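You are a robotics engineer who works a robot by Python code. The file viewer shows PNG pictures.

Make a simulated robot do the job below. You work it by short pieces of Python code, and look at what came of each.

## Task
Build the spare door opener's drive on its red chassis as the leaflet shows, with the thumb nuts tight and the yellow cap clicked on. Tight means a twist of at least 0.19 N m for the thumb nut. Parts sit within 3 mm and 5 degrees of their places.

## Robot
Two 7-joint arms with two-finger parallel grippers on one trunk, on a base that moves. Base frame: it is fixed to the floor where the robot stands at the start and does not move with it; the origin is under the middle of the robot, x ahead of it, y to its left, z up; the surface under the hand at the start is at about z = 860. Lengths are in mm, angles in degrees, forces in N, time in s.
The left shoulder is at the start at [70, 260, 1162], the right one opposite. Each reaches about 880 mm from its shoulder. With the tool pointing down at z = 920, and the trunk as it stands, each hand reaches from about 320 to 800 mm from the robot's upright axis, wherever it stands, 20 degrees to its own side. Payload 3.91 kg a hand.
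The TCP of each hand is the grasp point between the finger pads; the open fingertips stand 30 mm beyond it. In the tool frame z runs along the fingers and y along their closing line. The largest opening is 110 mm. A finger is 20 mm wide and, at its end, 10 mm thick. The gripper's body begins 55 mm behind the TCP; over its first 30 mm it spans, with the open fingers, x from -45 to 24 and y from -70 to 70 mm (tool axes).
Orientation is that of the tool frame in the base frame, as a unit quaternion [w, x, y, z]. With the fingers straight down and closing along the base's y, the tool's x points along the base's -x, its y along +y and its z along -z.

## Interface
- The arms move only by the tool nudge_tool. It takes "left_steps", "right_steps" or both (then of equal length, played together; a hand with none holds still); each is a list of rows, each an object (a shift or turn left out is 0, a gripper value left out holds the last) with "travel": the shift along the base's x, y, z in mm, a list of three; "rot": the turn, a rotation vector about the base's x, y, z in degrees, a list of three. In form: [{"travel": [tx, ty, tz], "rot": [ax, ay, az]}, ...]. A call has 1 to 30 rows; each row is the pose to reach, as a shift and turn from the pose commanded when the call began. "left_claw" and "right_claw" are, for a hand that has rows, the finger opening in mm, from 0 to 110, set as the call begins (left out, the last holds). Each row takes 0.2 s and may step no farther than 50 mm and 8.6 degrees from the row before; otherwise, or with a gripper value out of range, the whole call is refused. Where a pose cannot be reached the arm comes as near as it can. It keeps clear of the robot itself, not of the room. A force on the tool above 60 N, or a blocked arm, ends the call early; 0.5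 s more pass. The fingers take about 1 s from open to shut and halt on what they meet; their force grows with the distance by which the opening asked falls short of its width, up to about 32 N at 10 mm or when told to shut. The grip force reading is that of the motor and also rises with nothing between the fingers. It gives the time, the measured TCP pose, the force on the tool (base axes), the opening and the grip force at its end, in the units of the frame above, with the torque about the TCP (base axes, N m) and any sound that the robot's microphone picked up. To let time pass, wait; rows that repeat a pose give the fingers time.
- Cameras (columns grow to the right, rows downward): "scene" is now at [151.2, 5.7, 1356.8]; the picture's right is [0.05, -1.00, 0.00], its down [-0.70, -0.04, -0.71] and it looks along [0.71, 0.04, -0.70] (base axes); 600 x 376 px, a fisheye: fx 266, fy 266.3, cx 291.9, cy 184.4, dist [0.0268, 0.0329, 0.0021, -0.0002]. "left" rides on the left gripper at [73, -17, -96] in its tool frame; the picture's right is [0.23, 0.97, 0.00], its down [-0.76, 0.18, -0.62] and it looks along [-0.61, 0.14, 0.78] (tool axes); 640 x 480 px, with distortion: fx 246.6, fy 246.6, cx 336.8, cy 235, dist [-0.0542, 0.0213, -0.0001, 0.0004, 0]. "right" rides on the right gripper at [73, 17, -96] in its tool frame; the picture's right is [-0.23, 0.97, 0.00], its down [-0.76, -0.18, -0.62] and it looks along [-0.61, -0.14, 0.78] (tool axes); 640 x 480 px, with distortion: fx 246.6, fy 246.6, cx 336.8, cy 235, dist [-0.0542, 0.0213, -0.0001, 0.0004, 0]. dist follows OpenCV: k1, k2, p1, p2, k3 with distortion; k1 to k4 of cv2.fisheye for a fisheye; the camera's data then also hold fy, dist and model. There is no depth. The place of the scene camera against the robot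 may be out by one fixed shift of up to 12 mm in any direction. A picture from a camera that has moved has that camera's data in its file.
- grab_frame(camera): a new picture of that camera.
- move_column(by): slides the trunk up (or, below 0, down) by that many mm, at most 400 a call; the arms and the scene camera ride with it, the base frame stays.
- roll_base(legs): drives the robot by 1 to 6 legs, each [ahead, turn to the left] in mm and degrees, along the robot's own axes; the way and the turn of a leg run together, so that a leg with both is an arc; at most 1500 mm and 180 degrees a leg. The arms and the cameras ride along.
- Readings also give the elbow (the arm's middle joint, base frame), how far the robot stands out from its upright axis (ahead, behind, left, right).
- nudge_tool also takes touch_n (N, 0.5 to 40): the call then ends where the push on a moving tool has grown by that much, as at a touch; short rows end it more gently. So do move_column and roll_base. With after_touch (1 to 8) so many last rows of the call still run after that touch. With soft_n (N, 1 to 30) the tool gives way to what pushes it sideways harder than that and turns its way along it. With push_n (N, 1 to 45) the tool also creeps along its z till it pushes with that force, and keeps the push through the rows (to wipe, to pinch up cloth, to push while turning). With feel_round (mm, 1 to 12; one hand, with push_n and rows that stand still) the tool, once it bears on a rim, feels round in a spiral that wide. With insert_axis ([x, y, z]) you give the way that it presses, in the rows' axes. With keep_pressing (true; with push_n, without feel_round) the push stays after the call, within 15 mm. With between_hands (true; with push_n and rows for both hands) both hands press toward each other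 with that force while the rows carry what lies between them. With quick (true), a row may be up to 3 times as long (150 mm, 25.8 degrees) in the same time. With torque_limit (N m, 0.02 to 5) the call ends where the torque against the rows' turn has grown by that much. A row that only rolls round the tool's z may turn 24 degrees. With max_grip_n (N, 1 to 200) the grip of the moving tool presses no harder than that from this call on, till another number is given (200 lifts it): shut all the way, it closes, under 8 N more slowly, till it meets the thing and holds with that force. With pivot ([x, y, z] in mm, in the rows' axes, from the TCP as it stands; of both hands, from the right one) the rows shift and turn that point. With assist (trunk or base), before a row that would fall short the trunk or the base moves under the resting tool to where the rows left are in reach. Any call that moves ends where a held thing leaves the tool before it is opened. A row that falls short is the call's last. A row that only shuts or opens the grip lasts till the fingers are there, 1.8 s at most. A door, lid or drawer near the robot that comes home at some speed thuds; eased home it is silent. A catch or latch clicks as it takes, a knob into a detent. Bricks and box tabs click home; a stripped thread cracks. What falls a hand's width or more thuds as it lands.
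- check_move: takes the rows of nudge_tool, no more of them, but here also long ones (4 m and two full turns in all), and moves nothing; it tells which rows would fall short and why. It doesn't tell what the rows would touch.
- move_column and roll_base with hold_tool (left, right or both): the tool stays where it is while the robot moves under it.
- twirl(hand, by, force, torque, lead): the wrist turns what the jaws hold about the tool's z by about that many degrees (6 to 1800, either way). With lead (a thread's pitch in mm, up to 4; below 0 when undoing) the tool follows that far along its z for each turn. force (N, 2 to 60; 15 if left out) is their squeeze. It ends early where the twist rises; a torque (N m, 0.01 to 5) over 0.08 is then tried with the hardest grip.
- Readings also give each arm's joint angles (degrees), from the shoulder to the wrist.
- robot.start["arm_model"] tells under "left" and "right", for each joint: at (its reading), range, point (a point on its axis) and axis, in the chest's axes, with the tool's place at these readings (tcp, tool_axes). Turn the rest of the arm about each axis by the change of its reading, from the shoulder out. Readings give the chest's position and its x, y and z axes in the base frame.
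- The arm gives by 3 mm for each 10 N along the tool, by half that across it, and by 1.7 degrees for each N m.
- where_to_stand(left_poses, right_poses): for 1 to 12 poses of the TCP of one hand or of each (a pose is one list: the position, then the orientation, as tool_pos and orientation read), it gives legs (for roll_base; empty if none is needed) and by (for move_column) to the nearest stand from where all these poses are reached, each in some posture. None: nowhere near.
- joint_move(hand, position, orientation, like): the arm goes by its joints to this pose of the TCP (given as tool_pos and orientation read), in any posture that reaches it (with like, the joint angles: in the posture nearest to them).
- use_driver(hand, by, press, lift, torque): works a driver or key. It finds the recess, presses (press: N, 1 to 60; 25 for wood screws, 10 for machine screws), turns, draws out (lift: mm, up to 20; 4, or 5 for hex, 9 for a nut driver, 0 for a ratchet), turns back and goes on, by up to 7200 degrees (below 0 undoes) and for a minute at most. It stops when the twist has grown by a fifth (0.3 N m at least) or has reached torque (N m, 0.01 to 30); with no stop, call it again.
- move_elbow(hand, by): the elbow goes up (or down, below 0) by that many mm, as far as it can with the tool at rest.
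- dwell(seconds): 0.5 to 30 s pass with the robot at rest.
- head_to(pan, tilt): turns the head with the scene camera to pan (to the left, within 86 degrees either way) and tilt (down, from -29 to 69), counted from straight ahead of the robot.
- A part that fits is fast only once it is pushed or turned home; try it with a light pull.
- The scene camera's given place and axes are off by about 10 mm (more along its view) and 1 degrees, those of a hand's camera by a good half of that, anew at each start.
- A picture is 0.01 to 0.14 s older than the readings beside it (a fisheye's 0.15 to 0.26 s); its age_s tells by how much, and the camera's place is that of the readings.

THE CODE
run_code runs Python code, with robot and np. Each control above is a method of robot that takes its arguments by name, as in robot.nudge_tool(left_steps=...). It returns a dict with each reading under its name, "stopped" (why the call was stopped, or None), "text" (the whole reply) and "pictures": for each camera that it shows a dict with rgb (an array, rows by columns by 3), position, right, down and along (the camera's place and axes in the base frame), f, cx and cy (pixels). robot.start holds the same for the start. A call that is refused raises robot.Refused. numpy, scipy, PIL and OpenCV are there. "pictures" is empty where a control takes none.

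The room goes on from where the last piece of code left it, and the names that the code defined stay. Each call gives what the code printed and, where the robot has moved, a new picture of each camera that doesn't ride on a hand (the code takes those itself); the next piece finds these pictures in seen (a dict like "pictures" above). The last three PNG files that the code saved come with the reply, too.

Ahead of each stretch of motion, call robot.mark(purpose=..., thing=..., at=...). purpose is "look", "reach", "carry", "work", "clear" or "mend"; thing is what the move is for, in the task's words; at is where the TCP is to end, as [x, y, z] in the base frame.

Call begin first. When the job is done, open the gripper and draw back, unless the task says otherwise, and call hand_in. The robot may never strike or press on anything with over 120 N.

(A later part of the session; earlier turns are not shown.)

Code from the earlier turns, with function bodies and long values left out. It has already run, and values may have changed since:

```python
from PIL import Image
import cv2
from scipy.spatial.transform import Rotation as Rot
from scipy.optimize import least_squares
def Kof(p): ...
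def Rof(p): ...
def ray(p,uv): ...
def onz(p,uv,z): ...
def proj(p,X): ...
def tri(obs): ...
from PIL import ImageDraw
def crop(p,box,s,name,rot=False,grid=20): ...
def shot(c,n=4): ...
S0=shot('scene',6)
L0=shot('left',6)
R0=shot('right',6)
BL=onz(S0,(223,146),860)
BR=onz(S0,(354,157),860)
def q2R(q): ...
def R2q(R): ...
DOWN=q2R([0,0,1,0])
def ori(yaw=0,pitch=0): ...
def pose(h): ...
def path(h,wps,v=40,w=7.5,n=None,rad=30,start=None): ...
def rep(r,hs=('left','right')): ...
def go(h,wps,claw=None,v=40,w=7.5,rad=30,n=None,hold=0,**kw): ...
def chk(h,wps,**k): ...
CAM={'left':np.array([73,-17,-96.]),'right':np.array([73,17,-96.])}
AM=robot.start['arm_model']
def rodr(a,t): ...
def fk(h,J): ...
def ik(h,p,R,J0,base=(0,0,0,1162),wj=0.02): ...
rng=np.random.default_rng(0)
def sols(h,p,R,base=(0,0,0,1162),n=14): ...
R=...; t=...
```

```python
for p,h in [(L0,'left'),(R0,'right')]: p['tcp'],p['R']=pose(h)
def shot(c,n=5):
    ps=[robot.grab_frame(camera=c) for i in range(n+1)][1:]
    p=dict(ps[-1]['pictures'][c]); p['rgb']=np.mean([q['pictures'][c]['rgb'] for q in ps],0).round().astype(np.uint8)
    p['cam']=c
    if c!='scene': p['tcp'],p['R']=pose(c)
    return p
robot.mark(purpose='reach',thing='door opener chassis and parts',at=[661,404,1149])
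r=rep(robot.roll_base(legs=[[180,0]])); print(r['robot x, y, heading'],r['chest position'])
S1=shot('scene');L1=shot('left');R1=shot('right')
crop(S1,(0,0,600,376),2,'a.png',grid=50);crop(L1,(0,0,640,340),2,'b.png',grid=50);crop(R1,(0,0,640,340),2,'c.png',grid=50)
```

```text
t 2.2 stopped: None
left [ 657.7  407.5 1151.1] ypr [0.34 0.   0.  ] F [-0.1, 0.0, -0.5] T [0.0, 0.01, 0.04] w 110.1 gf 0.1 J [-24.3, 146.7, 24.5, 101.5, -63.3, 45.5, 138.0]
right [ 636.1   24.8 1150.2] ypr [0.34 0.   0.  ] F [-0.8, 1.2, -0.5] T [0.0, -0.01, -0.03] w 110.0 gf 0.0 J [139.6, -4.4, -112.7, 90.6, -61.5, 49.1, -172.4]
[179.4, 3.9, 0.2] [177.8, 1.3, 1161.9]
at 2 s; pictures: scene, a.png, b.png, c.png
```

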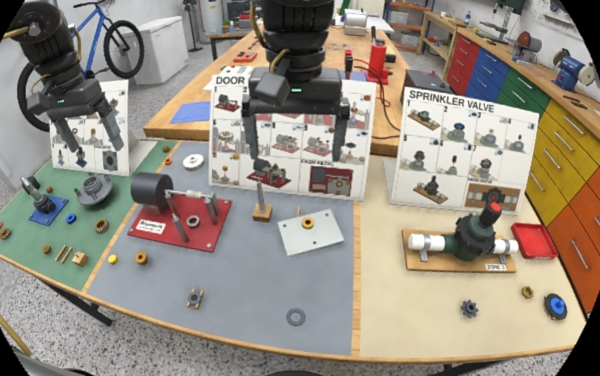

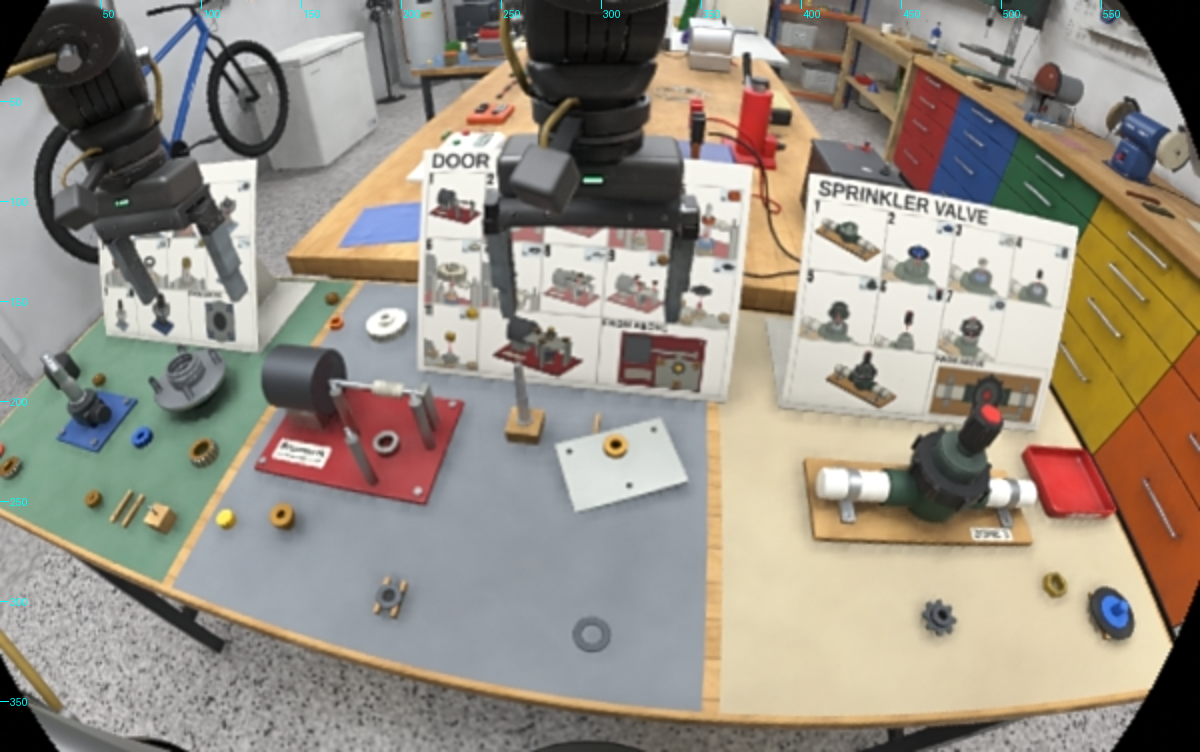

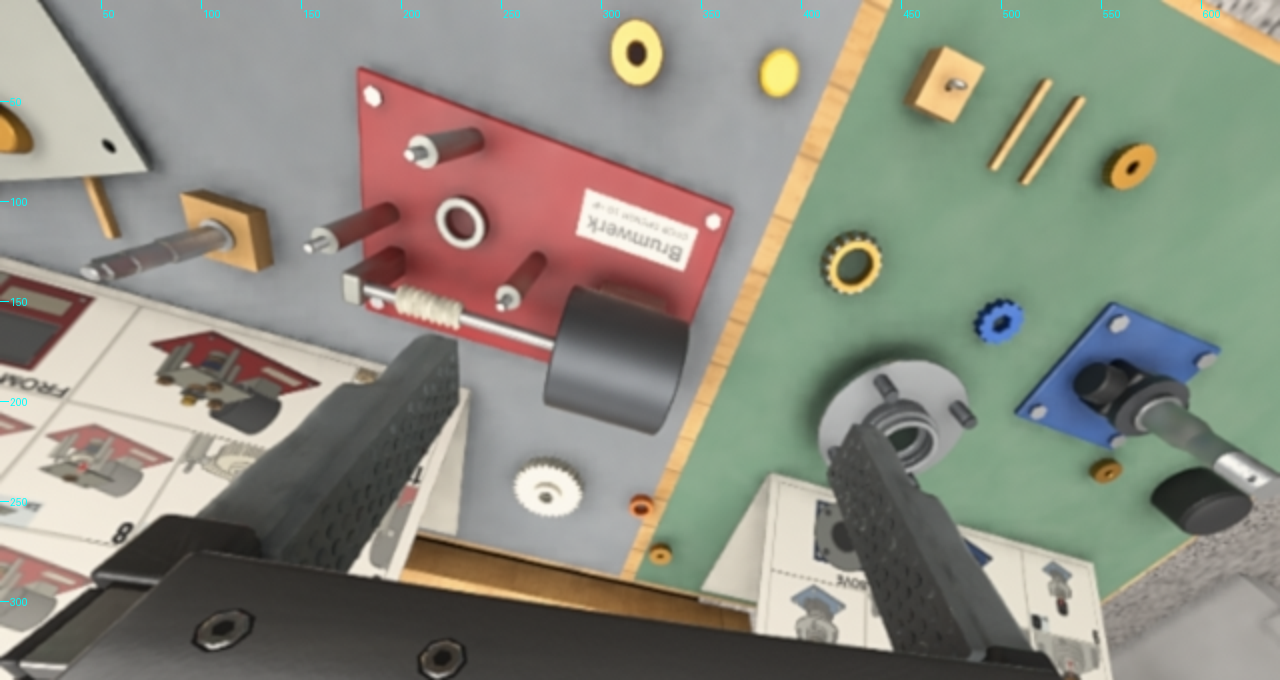

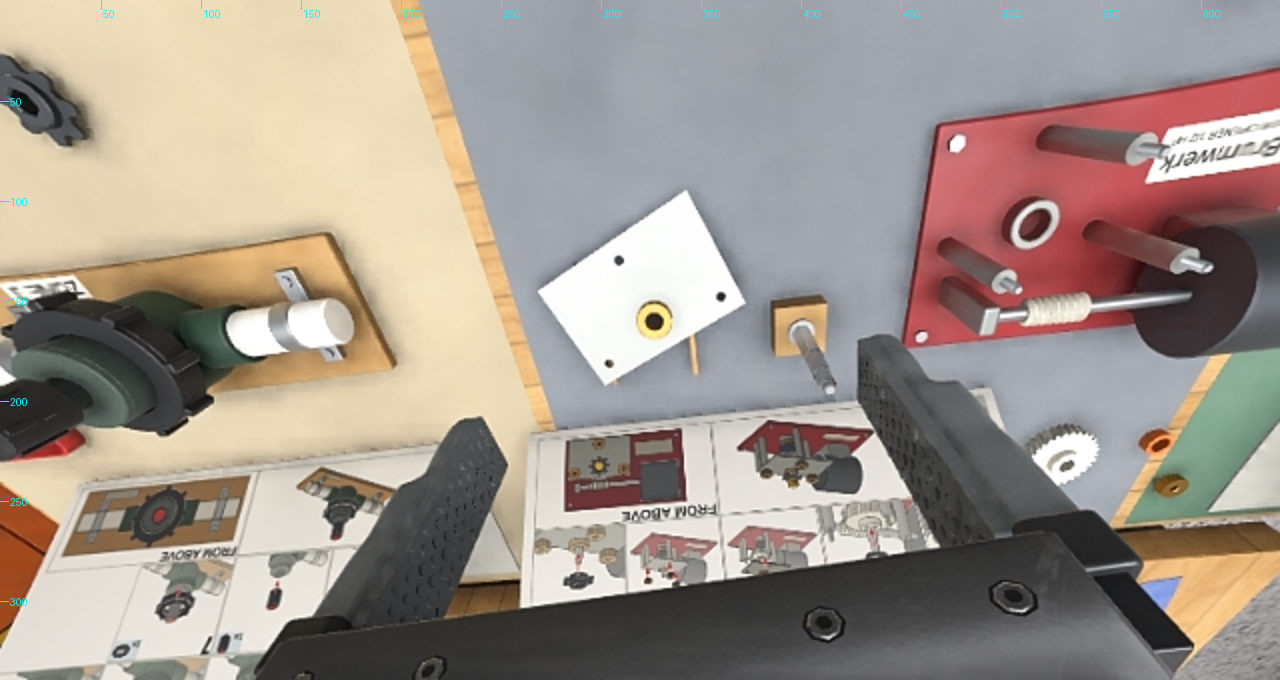

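```python
TL,_=tri([(S0,(227,56)),(S1,(212,75))]);TR,_=tri([(S0,(361,59)),(S1,(376,81))]);print(TL,TR)
print(tri([(S0,(266,135)),(S1,(259.5,182.5)),(R1,(414,194)),(L1,(45,135.5))]))
TL=np.array([985,250,1105.]);TR=np.array([950,-164,1105.])
maskR=np.zeros((480,640),np.uint8)
cv2.fillPoly(maskR,[(np.array([(0,960),(190,770),(280,620),(325,615),(395,490),(430,470),(465,418),(485,418),(508,465),(445,603),(935,545),(858,400),(860,338),(895,338),(960,385),(1070,510),(1100,510),(1195,650),(1280,860),(1280,960)])/2).astype(np.int32)],1)
G=np.array([(BL*(1-a)+BR*a)*(1-b)+(TL*(1-a)+TR*a)*b for a in np.linspace(.03,.97,20) for b in np.linspace(.3,.9,12)])
def virt(p,t,R,h):
    Rc=R*p['R'].inv(); return dict(p,position=np.array(t)+R.apply(CAM[h]),right=Rc.apply(p['right']),down=Rc.apply(p['down']),along=Rc.apply(p['along']))
res=[]
for x in (670,690,710):
 for y in (30,50):
  for z in (1110,1130,1150):
   for yaw in (0,6):
    for pit in (38,44,50,56):
      R=ori(yaw,pit); t=np.array((x,y,z))-R.apply(CAM['right']); uv=proj(virt(R0,t,R,'right'),G)
      ok=(uv[:,0]>0)&(uv[:,0]<639)&(uv[:,1]>0)&(uv[:,1]<479); ok[ok]=maskR[uv[ok,1].astype(int),uv[ok,0].astype(int)]==0
      res.append((round(ok.mean(),2),round(cv2.contourArea(cv2.convexHull(uv.astype(np.float32)))),t.round().tolist(),yaw,pit))
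for a in sorted([a for a in res if a[0]>.9],key=lambda a:-a[1])[:14]: print(a)
```

```text
[1018.63  270.56 1095.66] [ 945.71 -160.96 1116.41]
(array([731.4 , 101.87, 969.1 ]), [array([ 1.2, -1. ]), array([-1.2, -1.5]), array([-1.3, -0.9]), array([ 3.9, -2.9])])
(np.float64(0.91), 110678, [830.0, 26.0, 1092.0], 6, 44)
(np.float64(0.91), 109951, [830.0, 46.0, 1092.0], 6, 44)
(np.float64(0.91), 95052, [827.0, 33.0, 1119.0], 0, 38)
(np.float64(0.92), 93505, [828.0, 25.0, 1099.0], 6, 38)
(np.float64(0.92), 92934, [828.0, 45.0, 1099.0], 6, 38)
(np.float64(0.94), 91761, [828.0, 25.0, 1119.0], 6, 38)
(np.float64(0.95), 91158, [828.0, 45.0, 1119.0], 6, 38)
(np.float64(0.92), 89279, [810.0, 26.0, 1132.0], 6, 44)
(np.float64(0.93), 88752, [810.0, 46.0, 1132.0], 6, 44)
(np.float64(0.94), 88171, [810.0, 26.0, 1112.0], 6, 44)
(np.float64(0.94), 87658, [810.0, 46.0, 1112.0], 6, 44)
(np.float64(0.92), 87295, [810.0, 26.0, 1092.0], 6, 44)
(np.float64(0.92), 86837, [810.0, 46.0, 1092.0], 6, 44)
(np.float64(0.91), 85909, [792.0, 26.0, 1124.0], 6, 50)
at 2 s; pictures: none, as the robot has not moved
```

```python
t=[822,42,1108];R=ori(5,41)
txt=robot.check_move(right_steps=path('right',[(t,R)]))['text'];print(txt)
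if 'every row' not in txt:
    t=[822,25,1112];txt=robot.check_move(right_steps=path('right',[(t,R)]))['text'];print(txt)
if 'every row' in txt:
    robot.mark(purpose='look',thing='door opener leaflet',at=t)
    go('right',[(t,R)])
    R2=shot('right',10)
    crop(R2,(0,0,640,340),2,'a.png',rot=True);crop(R2,(300,0,640,300),4,'b.png',rot=True);crop(R2,(40,0,380,300),4,'c.png',rot=True)
```

```text
every row is in reach
t 3.9 stopped: None
right [ 820.1   41.3 1107.2] ypr [  5.18 -41.    -0.1 ] F [0.3, 0.0, 0.3] T [0.02, 0.03, -0.01] w 110.0 gf 0.0 J [136.2, -13.8, -134.7, 85.6, -41.3, 7.7, -172.5]
right joints allow a turn about the tool's z of : [360.0, 0.0]
at 4 s; pictures: scene, a.png, b.png, c.png
```

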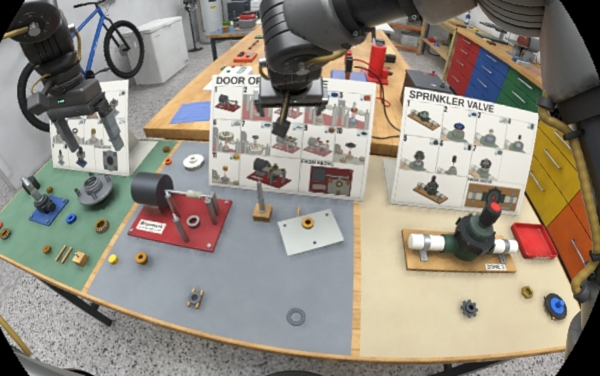

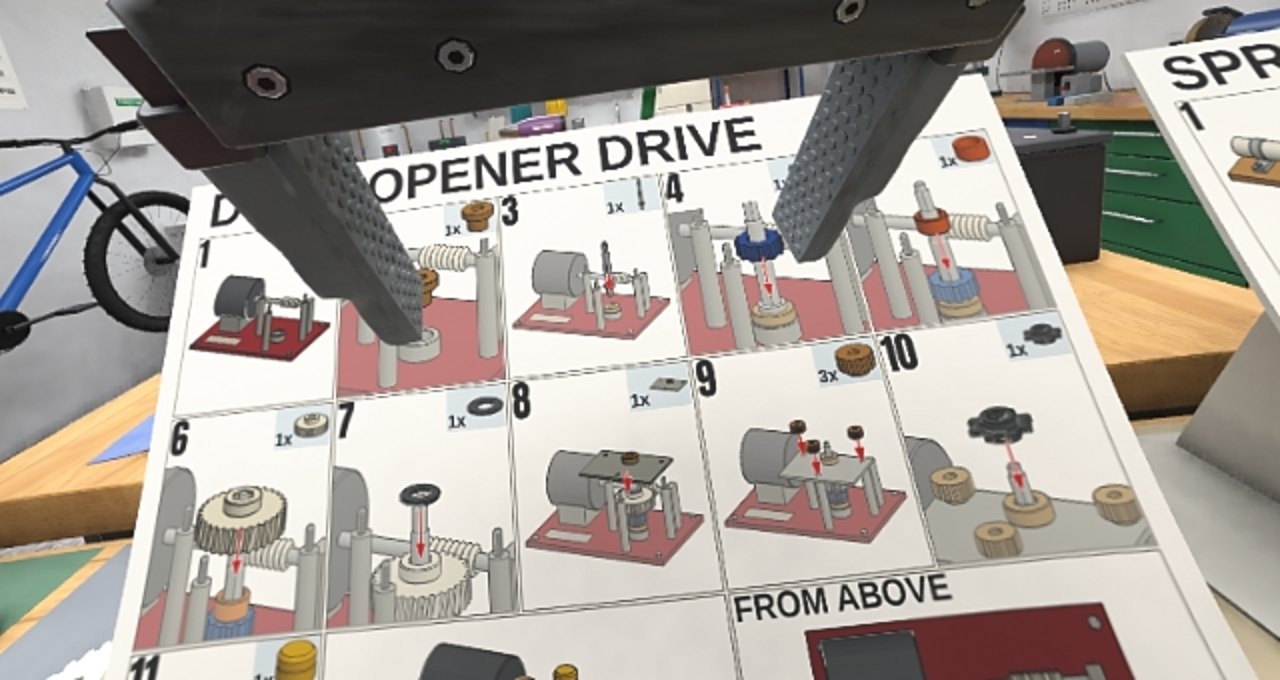

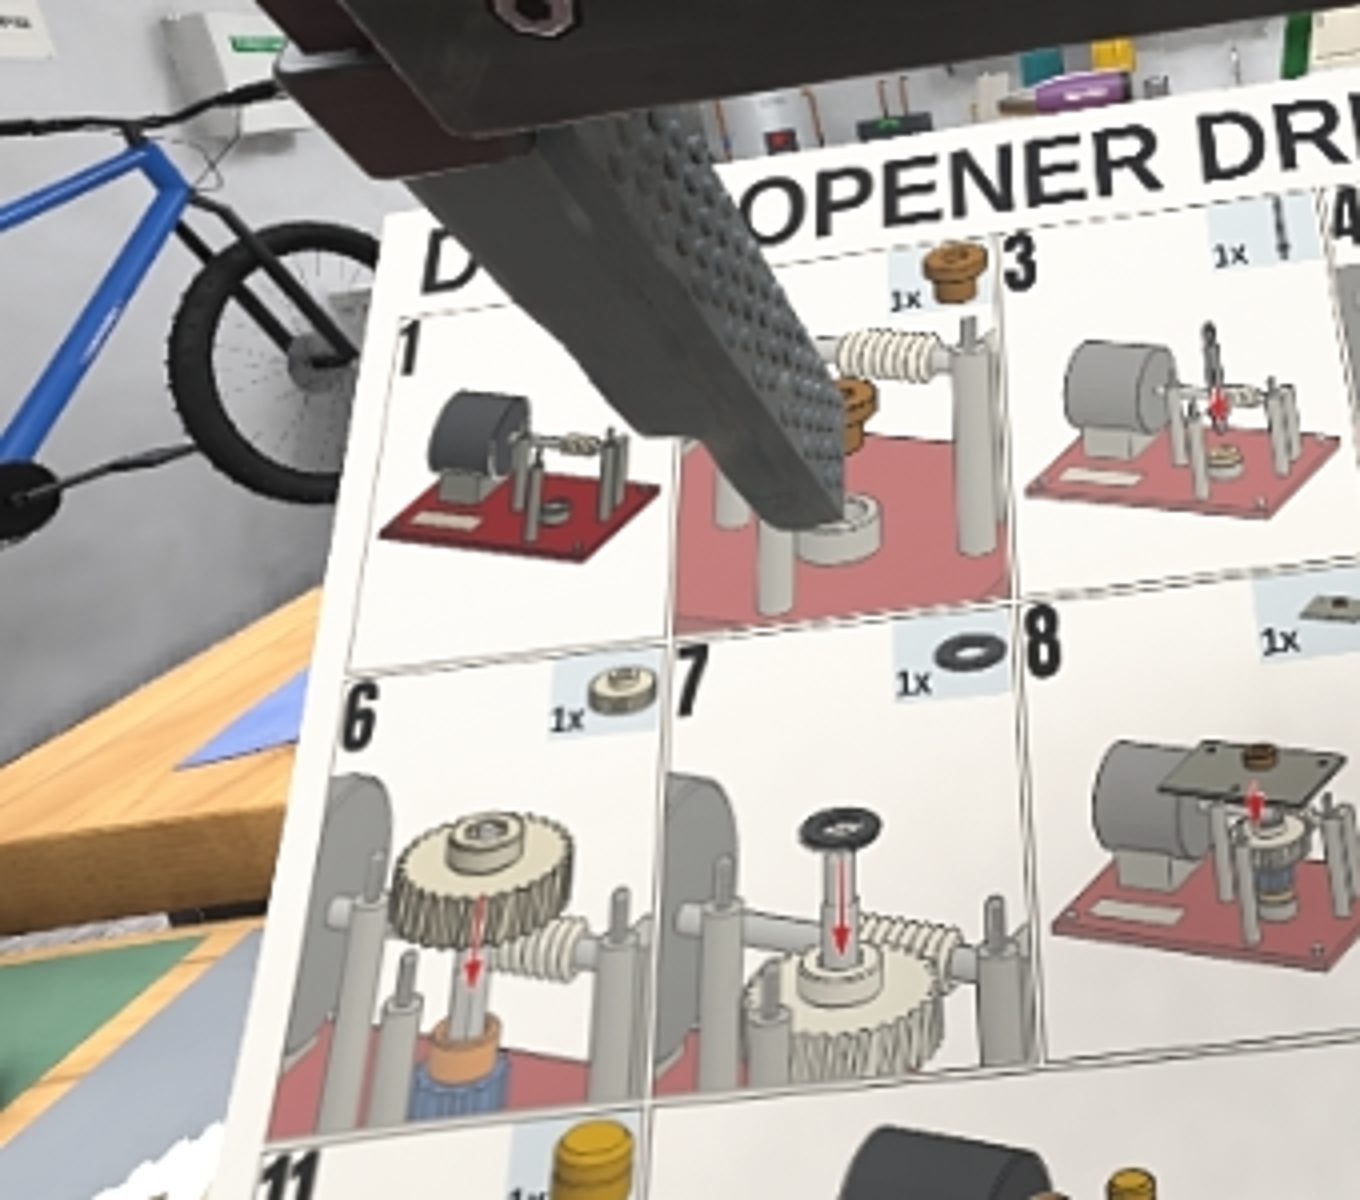

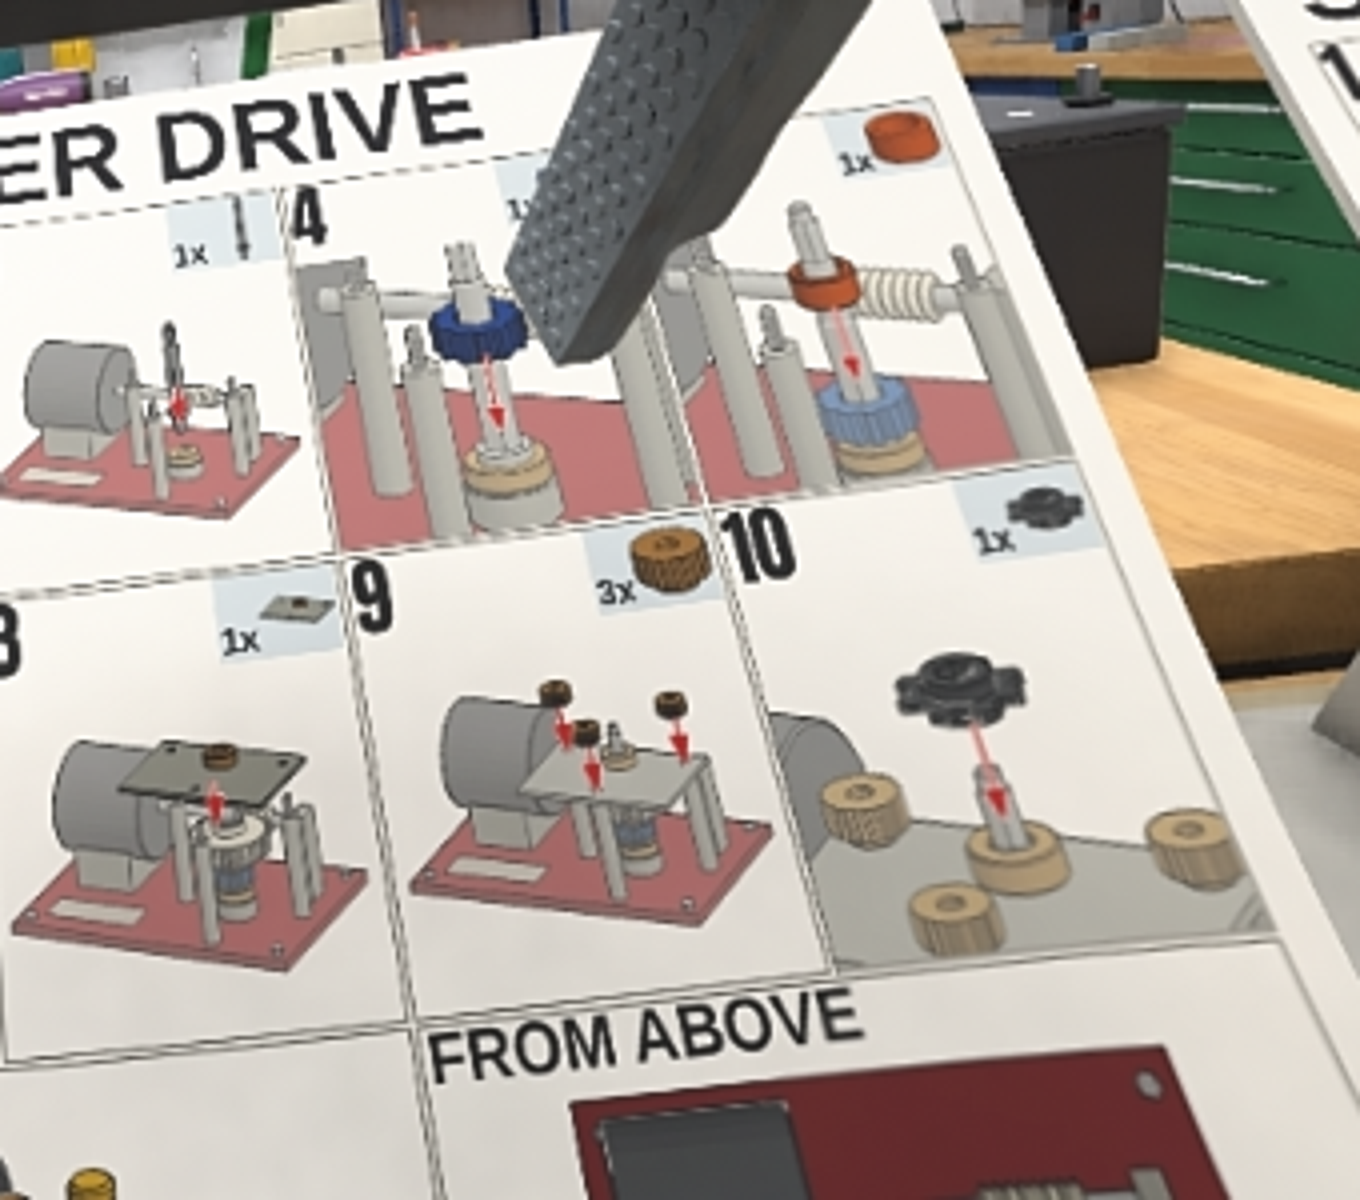

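```python
def mont(items,name,s=8,cols=4,sz=40):
    W=sz*s; rows=(len(items)+cols-1)//cols; M=Image.new('RGB',(W*min(cols,len(items)),W*rows))
    for i,it in enumerate(items):
        p,(u,v)=it[:2]; z=it[2] if len(it)>2 else sz
        b=(int(u-z/2),int(v-z/2),int(u-z/2)+z,int(v-z/2)+z)
        im=Image.fromarray(p['rgb']).crop(b).resize((W,W),Image.BICUBIC); d=ImageDraw.Draw(im); k=W/z
        for uu in range((b[0]//10+1)*10,b[2],10): x=(uu-b[0]+.5)*k; d.line([x,0,x,6],fill='cyan'); d.text((x-8,7),str(uu),fill='cyan')
        for vv in range((b[1]//10+1)*10,b[3],10): y=(vv-b[1]+.5)*k; d.line([0,y,6,y],fill='cyan'); d.text((8,y-5),str(vv),fill='cyan')
        M.paste(im,((i%cols)*W,(i//cols)*W))
    M.save(name)
mont([(R1,(22,50),50),(R0,(131,181)),(R1,(405,178),50),(L1,(80,125),90),(L1,(499,160)),(L1,(274,243)),(R1,(531,227)),(R2,(261,220),50),(R2,(140,115),60),(R2,(520,82),50),(R2,(337,203),50),(R2,(174,228),50)],'a.png')
for n,o in dict(bush=[(L0,(298,170)),(L1,(318,26))],cap=[(L0,(352,171.5)),(L1,(389.5,36))],blue=[(S1,(71,218)),(L1,(499.5,161))],nutA=[(L0,(488.5,198)),(L1,(566.5,83))],nutB=[(L0,(500.5,291)),(L1,(553.5,236))],nutC=[(R1,(586,242)),(L1,(330,277.5))],orange=[(R1,(580,220)),(L1,(320,254))],white=[(R1,(533,232.5)),(L1,(272,248))],seat=[(L0,(233.5,218)),(L1,(230,111)),(R1,(517,111.5))],studF=[(L1,(204,77)),(R0,(536,218))],studL=[(L1,(250,152)),(R1,(603,132.5)),(R0,(555,247))],studR=[(L1,(154,123.5)),(R1,(508,144))]).items():
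    print(n,tri(o))
print('sprocket',tri([(R0,(129,183)),(R1,(14,52))]))
```

```text
bush (array([574.15, 366.82, 887.21]), [array([0.6, 0.1]), array([-0.8, -0.2])])
cap (array([563.08, 450.36, 874.77]), [array([0.4, 0.1]), array([-0.6, -0.2])])
blue (array([677.99, 706.58, 831.65]), [array([-0.7,  0.3]), array([-1.4,  0.6])])
nutA (array([552.98, 691.3 , 878.81]), [array([0.1, 0. ]), array([-0.1, -0. ])])
nutB (array([775.  , 880.86, 873.51]), [array([0., 0.]), array([-0.1, -0. ])])
nutC (array([990.42, 474.12, 871.57]), [array([0.6, 2. ]), array([ 0.3, -1.8])])
orange (array([924.95, 438.81, 872.04]), [array([0.5, 2. ]), array([ 0.4, -1.9])])
white (array([920.33, 343.46, 886.57]), [array([0.2, 1. ]), array([ 0.2, -1. ])])
seat (array([688.15, 266.79, 885.32]), [array([ 0.9, -1.1]), array([-1.5, -0.5]), array([0.7, 1.5])])
studF (array([638.39, 271.15, 961.57]), [array([ 0.9, -1.4]), array([-0.5,  1.1])])
studL (array([704.81, 317.67, 962.04]), [array([ 0.5, -1.4]), array([-1.3,  1. ]), array([0.6, 0.6])])
studR (array([694.93, 214.06, 964.22]), [array([ 0.1, -1.5]), array([-0. ,  1.4])])
sprocket (array([ 482.9 , -351.08,  868.56]), [array([-0.1,  0.1]), array([ 0.3, -0. ])])
at 4 s; pictures: a.png
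```

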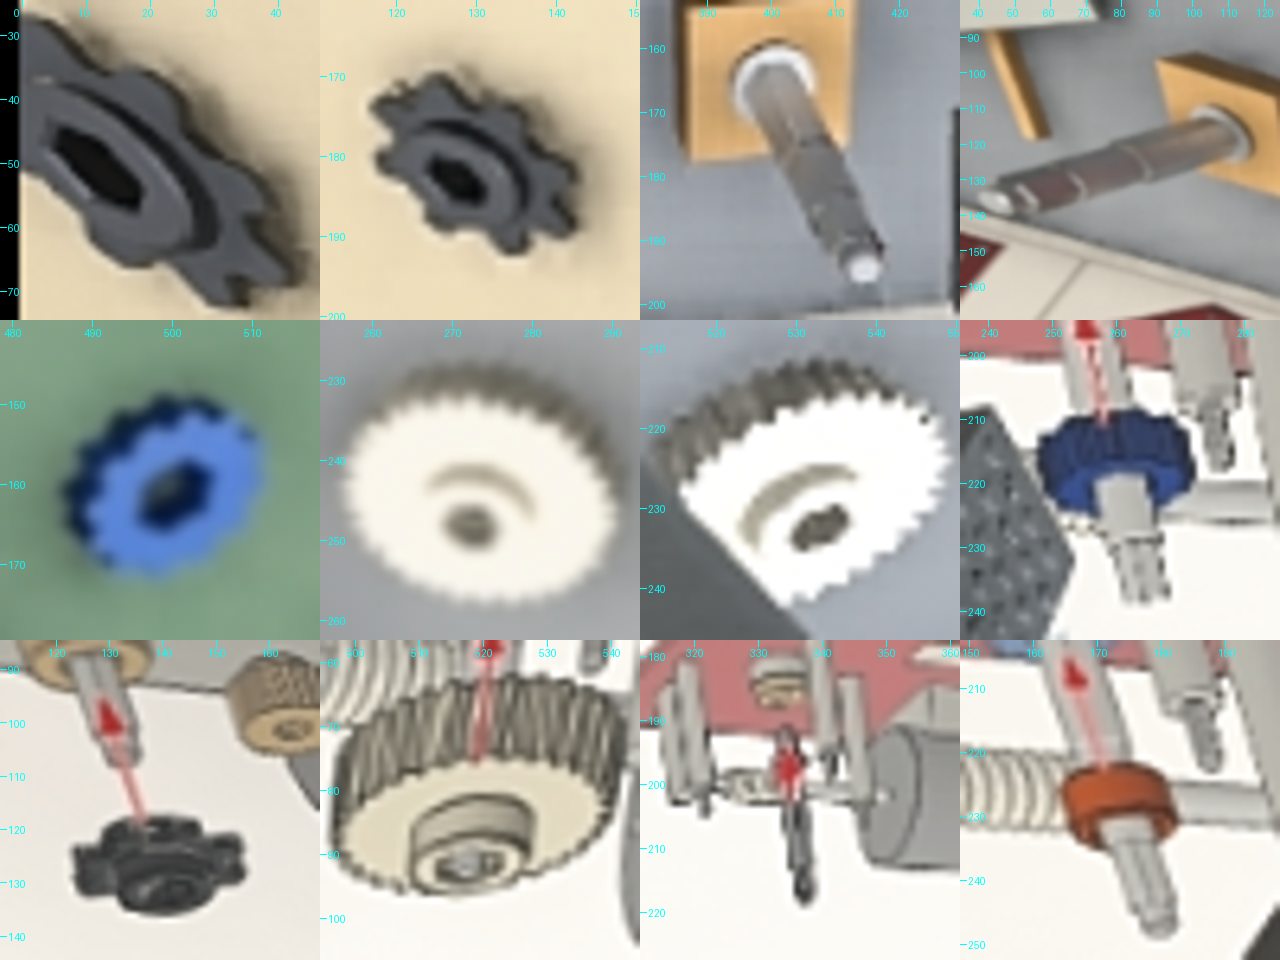

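```python
import time
def relchk(h,p,yaw,via=True):
    sg=-1 if h=='right' else 1
    wps=[(np.array([179+450,sg*200,1100]),ori(yaw/2)),(np.array([179+p[0],3+p[1],max(p[2],1040)]),ori(yaw)),(np.array([179+p[0],3+p[1],p[2]]),ori(yaw))]
    p0,R0_=pose(h)
    rows=[{'travel':(a-p0).tolist(),'rot':(b*R0_.inv()).as_rotvec(degrees=True).tolist()} for a,b in wps]
    return robot.check_move(**{h+'_steps':rows})['text']
t0=time.time()
for p,yaw in [((410,140,990),-45),((410,140,990),-90),((430,100,990),-45),((450,60,990),-45),((470,30,990),-45),((380,170,990),-45),((250,0,895),-90),((280,0,895),-90),((250,-60,895),-90),((250,-60,895),-170),((250,50,895),-170),((220,0,895),-170),((700,-290,890),-90),((720,-290,890),-90),((740,-290,890),-90),((680,-180,890),-90),((290,-200,890),-90),((270,-300,890),-90)]:
    print(p,yaw,relchk('right',p,yaw)[:190])
print(time.time()-t0)
def totool(p,uv,axis,val):
    d=p['R'].inv().apply(ray(p,uv)); o=p['R'].inv().apply(p['position']-p['tcp']); t=(val-o[axis])/d[:,axis]; return o+d*t[:,None]
crop(R1,(400,150,620,340),5,'a.png',grid=10);crop(L1,(30,150,260,300),5,'b.png',grid=10)
```

```text
(410, 140, 990) -45 right hand would fall short: row 2 (row 2: the arm would meet the robot's body; short by 18.0 mm and 1.0 degrees; another posture of the arm reaches the last pose; with assist the robot look
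(410, 140, 990) -90 right hand would fall short: row 2 (row 2: the arm would meet the robot's body; short by 11.0 mm and 1.0 degrees; another posture of the arm reaches the last pose; with assist the robot look
(430, 100, 990) -45 every row is in reach
(450, 60, 990) -45 every row is in reach
(470, 30, 990) -45 every row is in reach
(380, 170, 990) -45 right hand would fall short: row 2, 3 (row 2: the arm would meet the robot's body; short by 46.0 mm and 3.0 degrees; no clear posture reaches the last pose from here; it does with the tool t
(250, 0, 895) -90 every row is in reach
(280, 0, 895) -90 every row is in reach
(250, -60, 895) -90 right hand would fall short: row 3 (row 3: joint 1, 4 at its end (1 is at the shoulder); short by 146.0 mm and 0.0 degrees; the last pose is in reach with the trunk moved by 50.0 mm; with as
(250, -60, 895) -170 right hand would fall short: row 3 (row 3: joint 1, 4 at its end (1 is at the shoulder); short by 142.0 mm and 0.0 degrees; the last pose is in reach with the trunk moved by 50.0 mm; with as
(250, 50, 895) -170 every row is in reach
(220, 0, 895) -170 every row is in reach
(700, -290, 890) -90 right hand would fall short: row 2 (row 2: joint 3 at its end (1 is at the shoulder); short by 10.0 mm and 2.0 degrees; another posture of the arm reaches the last pose; with assist the robo
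(720, -290, 890) -90 right hand would fall short: row 2, 3 (row 2: joint 3 at its end (1 is at the shoulder); short by 31.0 mm and 5.0 degrees; another posture of the arm reaches the last pose; with assist the r
(740, -290, 890) -90 right hand would fall short: row 2, 3 (row 2: joint 3 at its end (1 is at the shoulder); short by 53.0 mm and 8.0 degrees; another posture of the arm reaches the last pose; with assist the r
(680, -180, 890) -90 every row is in reach
(290, -200, 890) -90 right hand would fall short: row 2, 3 (row 2: joint 3, 4 at its end (1 is at the shoulder); short by 44.0 mm and 12.0 degrees; the last pose is in reach with the trunk moved by 100.0 mm; wit
(270, -300, 890) -90 right hand would fall short: row 2, 3 (row 2: joint 3, 4 at its end (1 is at the shoulder); short by 83.0 mm and 18.0 degrees; the last pose is in reach with the trunk moved by 150.0 mm; wit
1.5098075866699219
at 4 s; pictures: scene, a.png, b.png
```

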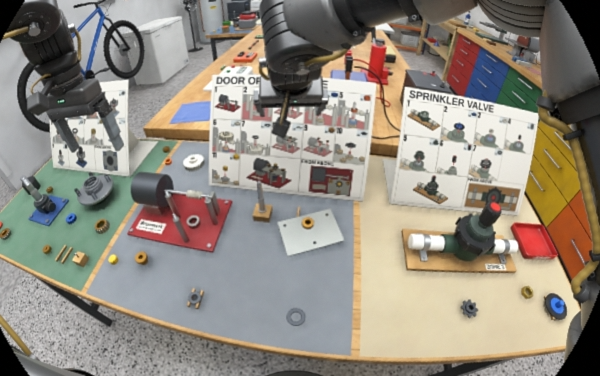

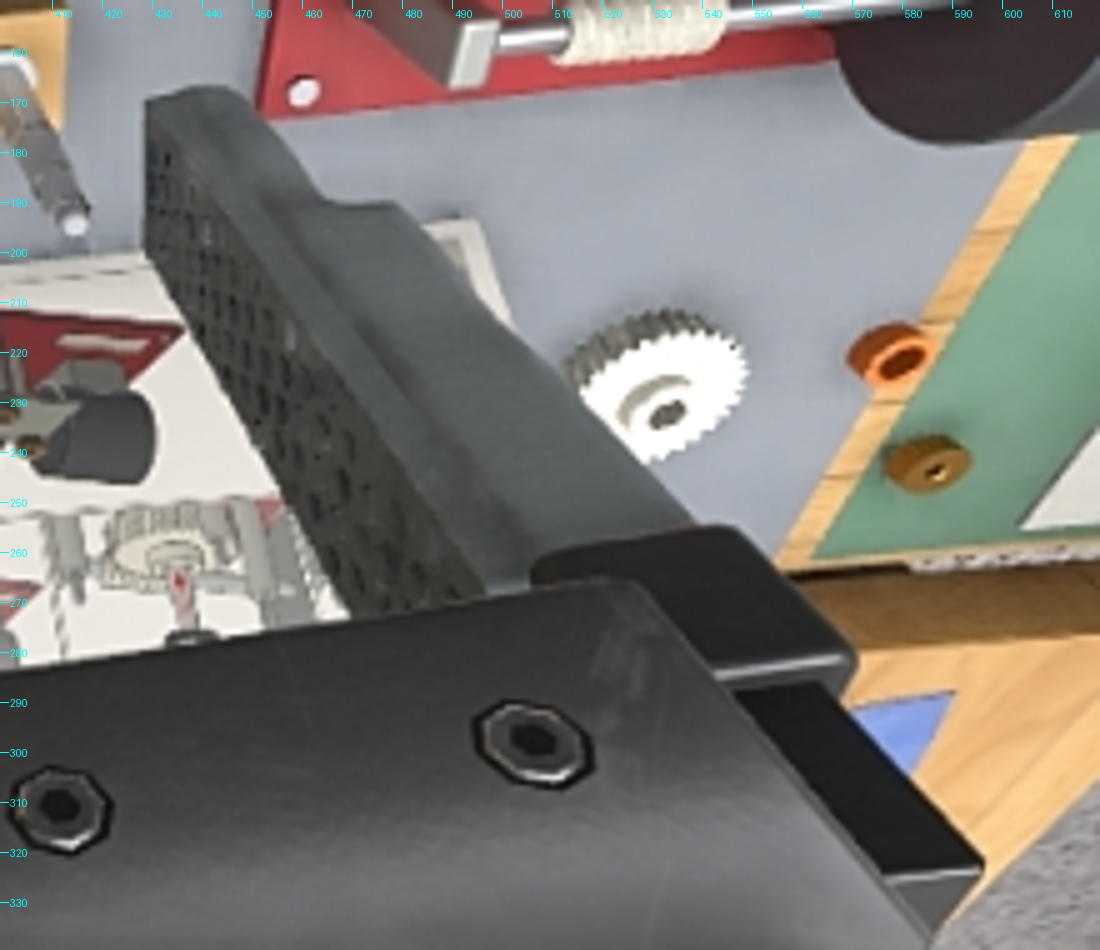

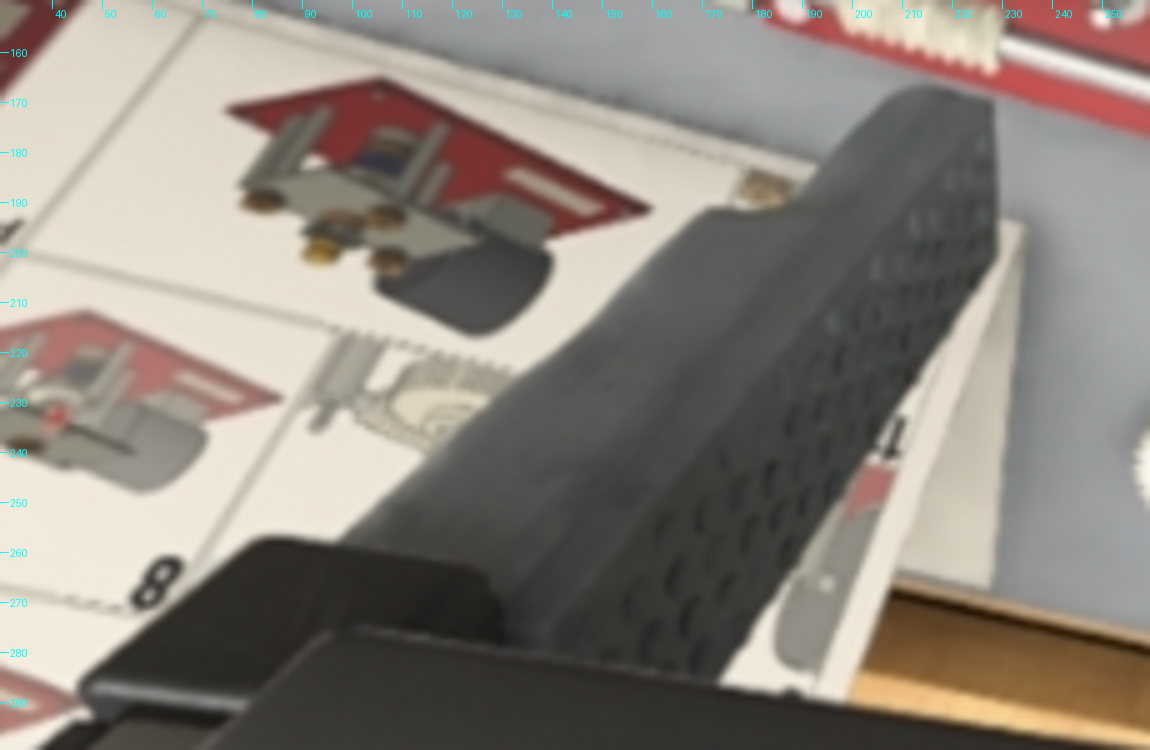

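```python
print(totool(R1,[(428.5,169.5),(428,199.5),(497,268),(469,272)],1,55))
print(totool(R1,[(428.5,169.5),(448,168),(465,190),(479,190),(495,213),(513,227),(537,254),(497,268)],0,10))
print(totool(L1,[(228,169.5),(229,200.5),(137,279),(173,285)],1,-55))
crop(R1,(150,195,270,325),8,'a.png',grid=10);crop(L1,(400,200,520,335),8,'b.png',grid=10)
```

```text
[[  7.49  55.    35.5 ]
 [-13.51  55.    37.01]
 [  7.61  55.   -41.26]
 [-13.04  55.   -24.35]]
[[ 10.    53.61  30.64]
 [ 10.    63.09  27.88]
 [ 10.    62.36   3.8 ]
 [ 10.    67.64   1.66]
 [ 10.    65.89 -16.33]
 [ 10.    67.54 -25.98]
 [ 10.    67.32 -40.18]
 [ 10.    53.68 -43.18]]
[[ 15.03 -55.    17.29]
 [ -2.28 -55.    16.92]
 [ 15.51 -55.   -51.62]
 [ -1.75 -55.   -39.57]]
at 4 s; pictures: a.png, b.png
```

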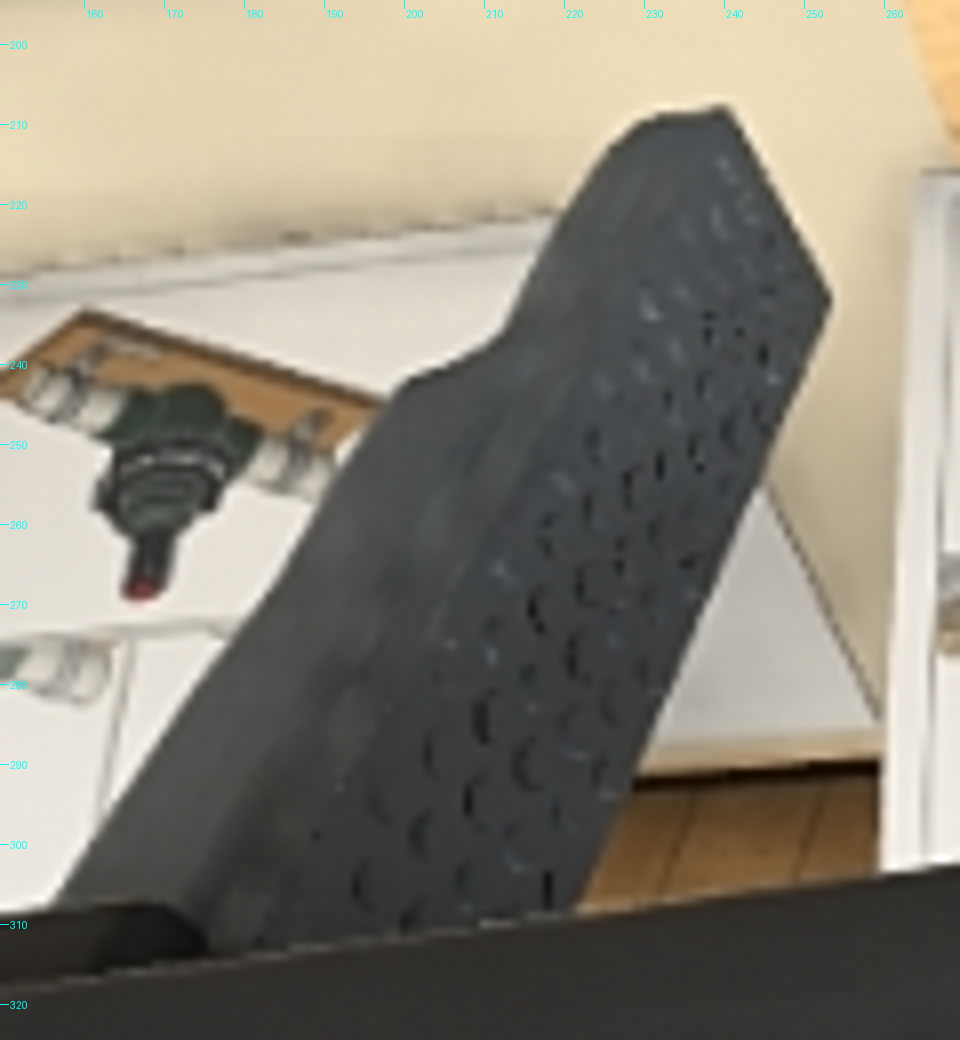

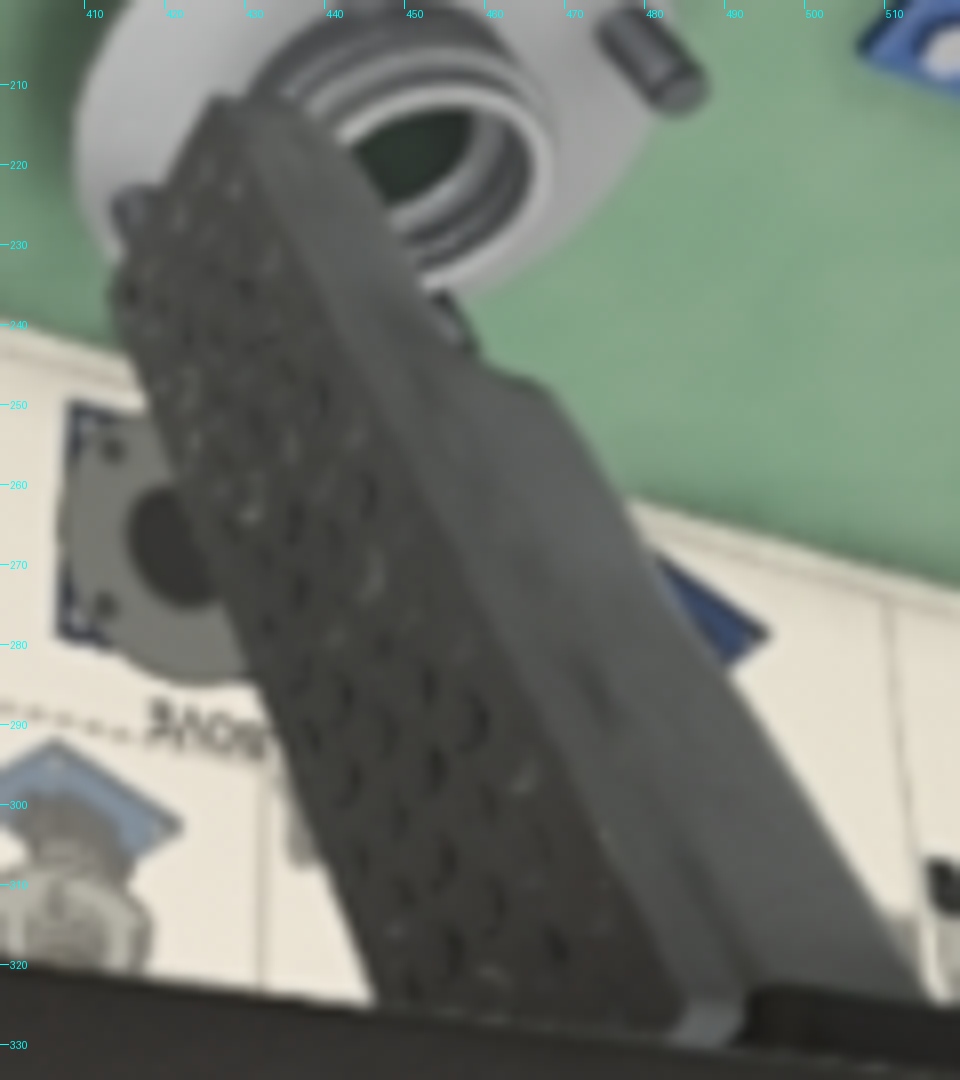

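```python
for p in (L0,L1,R0,R1,R2): print(p['R'].inv().apply(p['position']-p['tcp']),(p['R'].inv()*Rot.from_matrix(Rof(p))).as_rotvec(degrees=True))
NOM={'left':(np.mean([p['R'].inv().apply(p['position']-p['tcp']) for p in (L0,L1)],0),Rot.concatenate([p['R'].inv()*Rot.from_matrix(Rof(p)) for p in (L0,L1)]).mean()),
     'right':(np.mean([p['R'].inv().apply(p['position']-p['tcp']) for p in (R0,R1,R2)],0),Rot.concatenate([p['R'].inv()*Rot.from_matrix(Rof(p)) for p in (R0,R1,R2)]).mean())}
def toolcam(h,c):
    M=(Rot.from_rotvec(c[3:6],degrees=True)*NOM[h][1]).as_matrix()
    return dict(L0,position=NOM[h][0]+c[:3],right=M[:,0],down=M[:,1],along=M[:,2])
FO={'right':([((10,55,30),(428.5,169.5)),((-10,55,30),(428,199.5)),((10,-55,30),(240.3,207.5)),((-10,-55,30),(253.5,231.7))],[((10,55),(497,268)),((-10,55),(469,272)),((-10,-55),(221.5,307))]),
    'left':([((10,-55,30),(228.3,169.5)),((-10,-55,30),(229,200.5)),((10,55,30),(426,211.3)),((-10,55,30),(412.3,236))],[((10,-55),(138,277)),((-10,-55),(173.5,285)),((-10,55),(446,323)),((10,55),(485,323))])}
def fres(h,c):
    p=toolcam(h,c); r=[]
    for X,uv in FO[h][0]: r+=list(proj(p,X)[0]-uv)
    for (x,y),uv in FO[h][1]:
        d=ray(p,uv)[0]; n=np.cross(np.array([x,y,0])-p['position'],[0,0,1]); r.append(246*d@n/np.linalg.norm(n)*.6)
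    return np.array(r)
CAL={}
for h in FO:
    s=least_squares(lambda c:np.r_[fres(h,c)/.5,c[:3]/5,c[3:]/.5],np.zeros(6)); CAL[h]=s.x; print(h,s.x,fres(h,s.x))
PT=dict(bush=(574,367),cap=(563,450),blue=(650,660),nutA=(553,691),nutB=(775,881),nutC=(990,474),orange=(925,439),white=(920,343),seat=(688,267),studR=(695,214),studL=(705,318),studF=(638,271),shaft=(731,102),spr=(483,-351),washer=(502,212),plate=(690,-6))
for b in [(250,210,-5),(250,200,0),(240,200,-7),(260,190,-2)]:
    print(b)
    Rb=Rot.from_euler('z',-b[2],degrees=True)
    for k,v in PT.items():
        q=Rb.apply([v[0]-b[0],v[1]-b[1],0])[:2]; print('  ',k,q.round(),round(np.hypot(q[0]-70,q[1]-260)),round(np.hypot(q[0]-70,q[1]+260)),end=';')
    print()
for d in (700,720,740,760): print(d,ik('left',(d,280,895),ori(-90),np.array([100,5,-110,30,-70,60,50.]))[:2],ik('left',(d,280,1020),ori(-90),np.array([100,5,-110,30,-70,60,50.]))[:2])
```

```text
[ 73.71 -16.09 -96.02] [-32.56 -25.62  73.83]
[ 73.69 -15.36 -93.  ] [-32.62 -25.86  73.8 ]
[ 73.71  17.4  -96.35] [-27.32 -34.41  98.72]
[ 75.2   17.55 -95.8 ] [-27.42 -34.64  98.77]
[ 73.15  17.81 -96.75] [-27.4  -34.55  98.7 ]
right [-0.56  1.43  1.18  0.08 -0.   -0.45] [-0.27 -0.76  0.17  0.71 -0.32 -0.74  0.41  0.71 -0.09  0.38 -0.43]
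left [-1.7   2.85  5.55  0.03  0.25 -0.29] [-0.09 -0.95  0.25  1.01  0.31 -0.99 -0.32  0.76  0.07 -0.48  0.65 -0.02]
(250, 210, -5)
   bush [309. 185.] 251 505;   cap [291. 266.] 221 571;   blue [359. 483.] 365 797;   nutA [260. 506.] 310 789;   nutB [465. 714.] 602 1051;   nutC [714. 327.] 648 872;   orange [652. 287.] 583 799;   white [656. 191.] 590 739;   seat [431.  95.] 397 507;   studR [443.  43.] 432 480;   studL [444. 147.] 390 553;   studF [381.  95.] 352 472;   shaft [489. -66.] 530 461;   spr [ 281. -539.] 826 349;   washer [251.  24.] 297 337;   plate [ 457. -177.] 584 396;
(250, 200, 0)
   bush [324. 167.] 270 497;   cap [313. 250.] 243 565;   blue [400. 460.] 386 792;   nutA [303. 491.] 328 786;   nutB [525. 681.] 620 1045;   nutC [740. 274.] 670 857;   orange [675. 239.] 605 784;   white [670. 143.] 611 723;   seat [438.  67.] 416 492;   studR [445.  14.] 448 464;   studL [455. 118.] 410 540;   studF [388.  71.] 370 459;   shaft [481. -98.] 545 442;   spr [ 233. -551.] 827 334;   washer [252.  12.] 308 327;   plate [ 440. -206.] 595 374;
(240, 200, -7)
   bush [311. 206.] 247 525;   cap [290. 288.] 222 590;   blue [351. 507.] 374 816;   nutA [251. 525.] 321 806;   nutB [448. 741.] 612 1070;   nutC [711. 363.] 649 894;   orange [651. 321.] 584 821;   white [658. 225.] 589 762;   seat [436. 121.] 392 529;   studR [450.  69.] 425 503;   studL [447. 174.] 387 575;   studF [386. 119.] 346 494;   shaft [499. -37.] 522 484;   spr [ 308. -517.] 813 351;   washer [259.  44.] 287 358;   plate [ 472. -150.] 574 417;
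(260, 190, -2)
   bush [308. 188.] 248 507;   cap [294. 270.] 224 576;   blue [373. 483.] 377 803;   nutA [275. 511.] 324 798;   nutB [491. 709.] 615 1056;   nutC [720. 309.] 652 864;   orange [656. 272.] 586 791;   white [654. 176.] 590 729;   seat [425.  92.] 393 500;   studR [434.  39.] 426 471;   studL [440. 143.] 388 548;   studF [375.  94.] 347 467;   shaft [474. -72.] 522 446;   spr [ 242. -533.] 811 322;   washer [241.  30.] 286 337;   plate [ 437. -181.] 573 375;
700 (array([  97.6 ,    6.85, -136.47,   34.21,  -67.37,   41.25,   32.74]), np.float64(0.0025098428022980344)) (array([ 109.01,    3.31, -147.  ,   32.67,  -73.73,   56.45,   28.02]), np.float64(2.4208690166855877))
720 (array([  95.47,    2.6 , -147.  ,   25.9 ,  -61.84,   51.93,   34.68]), np.float64(5.536780354383165)) (array([ 108.34,    3.22, -147.  ,   31.36,  -71.2 ,   55.89,   29.5 ]), np.float64(15.981412525593216))
740 (array([  95.07,    2.59, -147.  ,   24.82,  -59.55,   51.39,   35.89]), np.float64(19.856433822284288)) (array([ 107.67,    3.16, -147.  ,   30.09,  -68.64,   55.32,   30.99]), np.float64(29.614432859374347))
760 (array([  94.66,    2.6 , -147.  ,   23.77,  -57.27,   50.83,   37.09]), np.float64(34.26929145489467)) (array([ 106.99,    3.11, -147.  ,   28.83,  -66.1 ,   54.75,   32.45]), np.float64(43.329323059717034))
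at 4 s; pictures: none, as the robot has not moved
```

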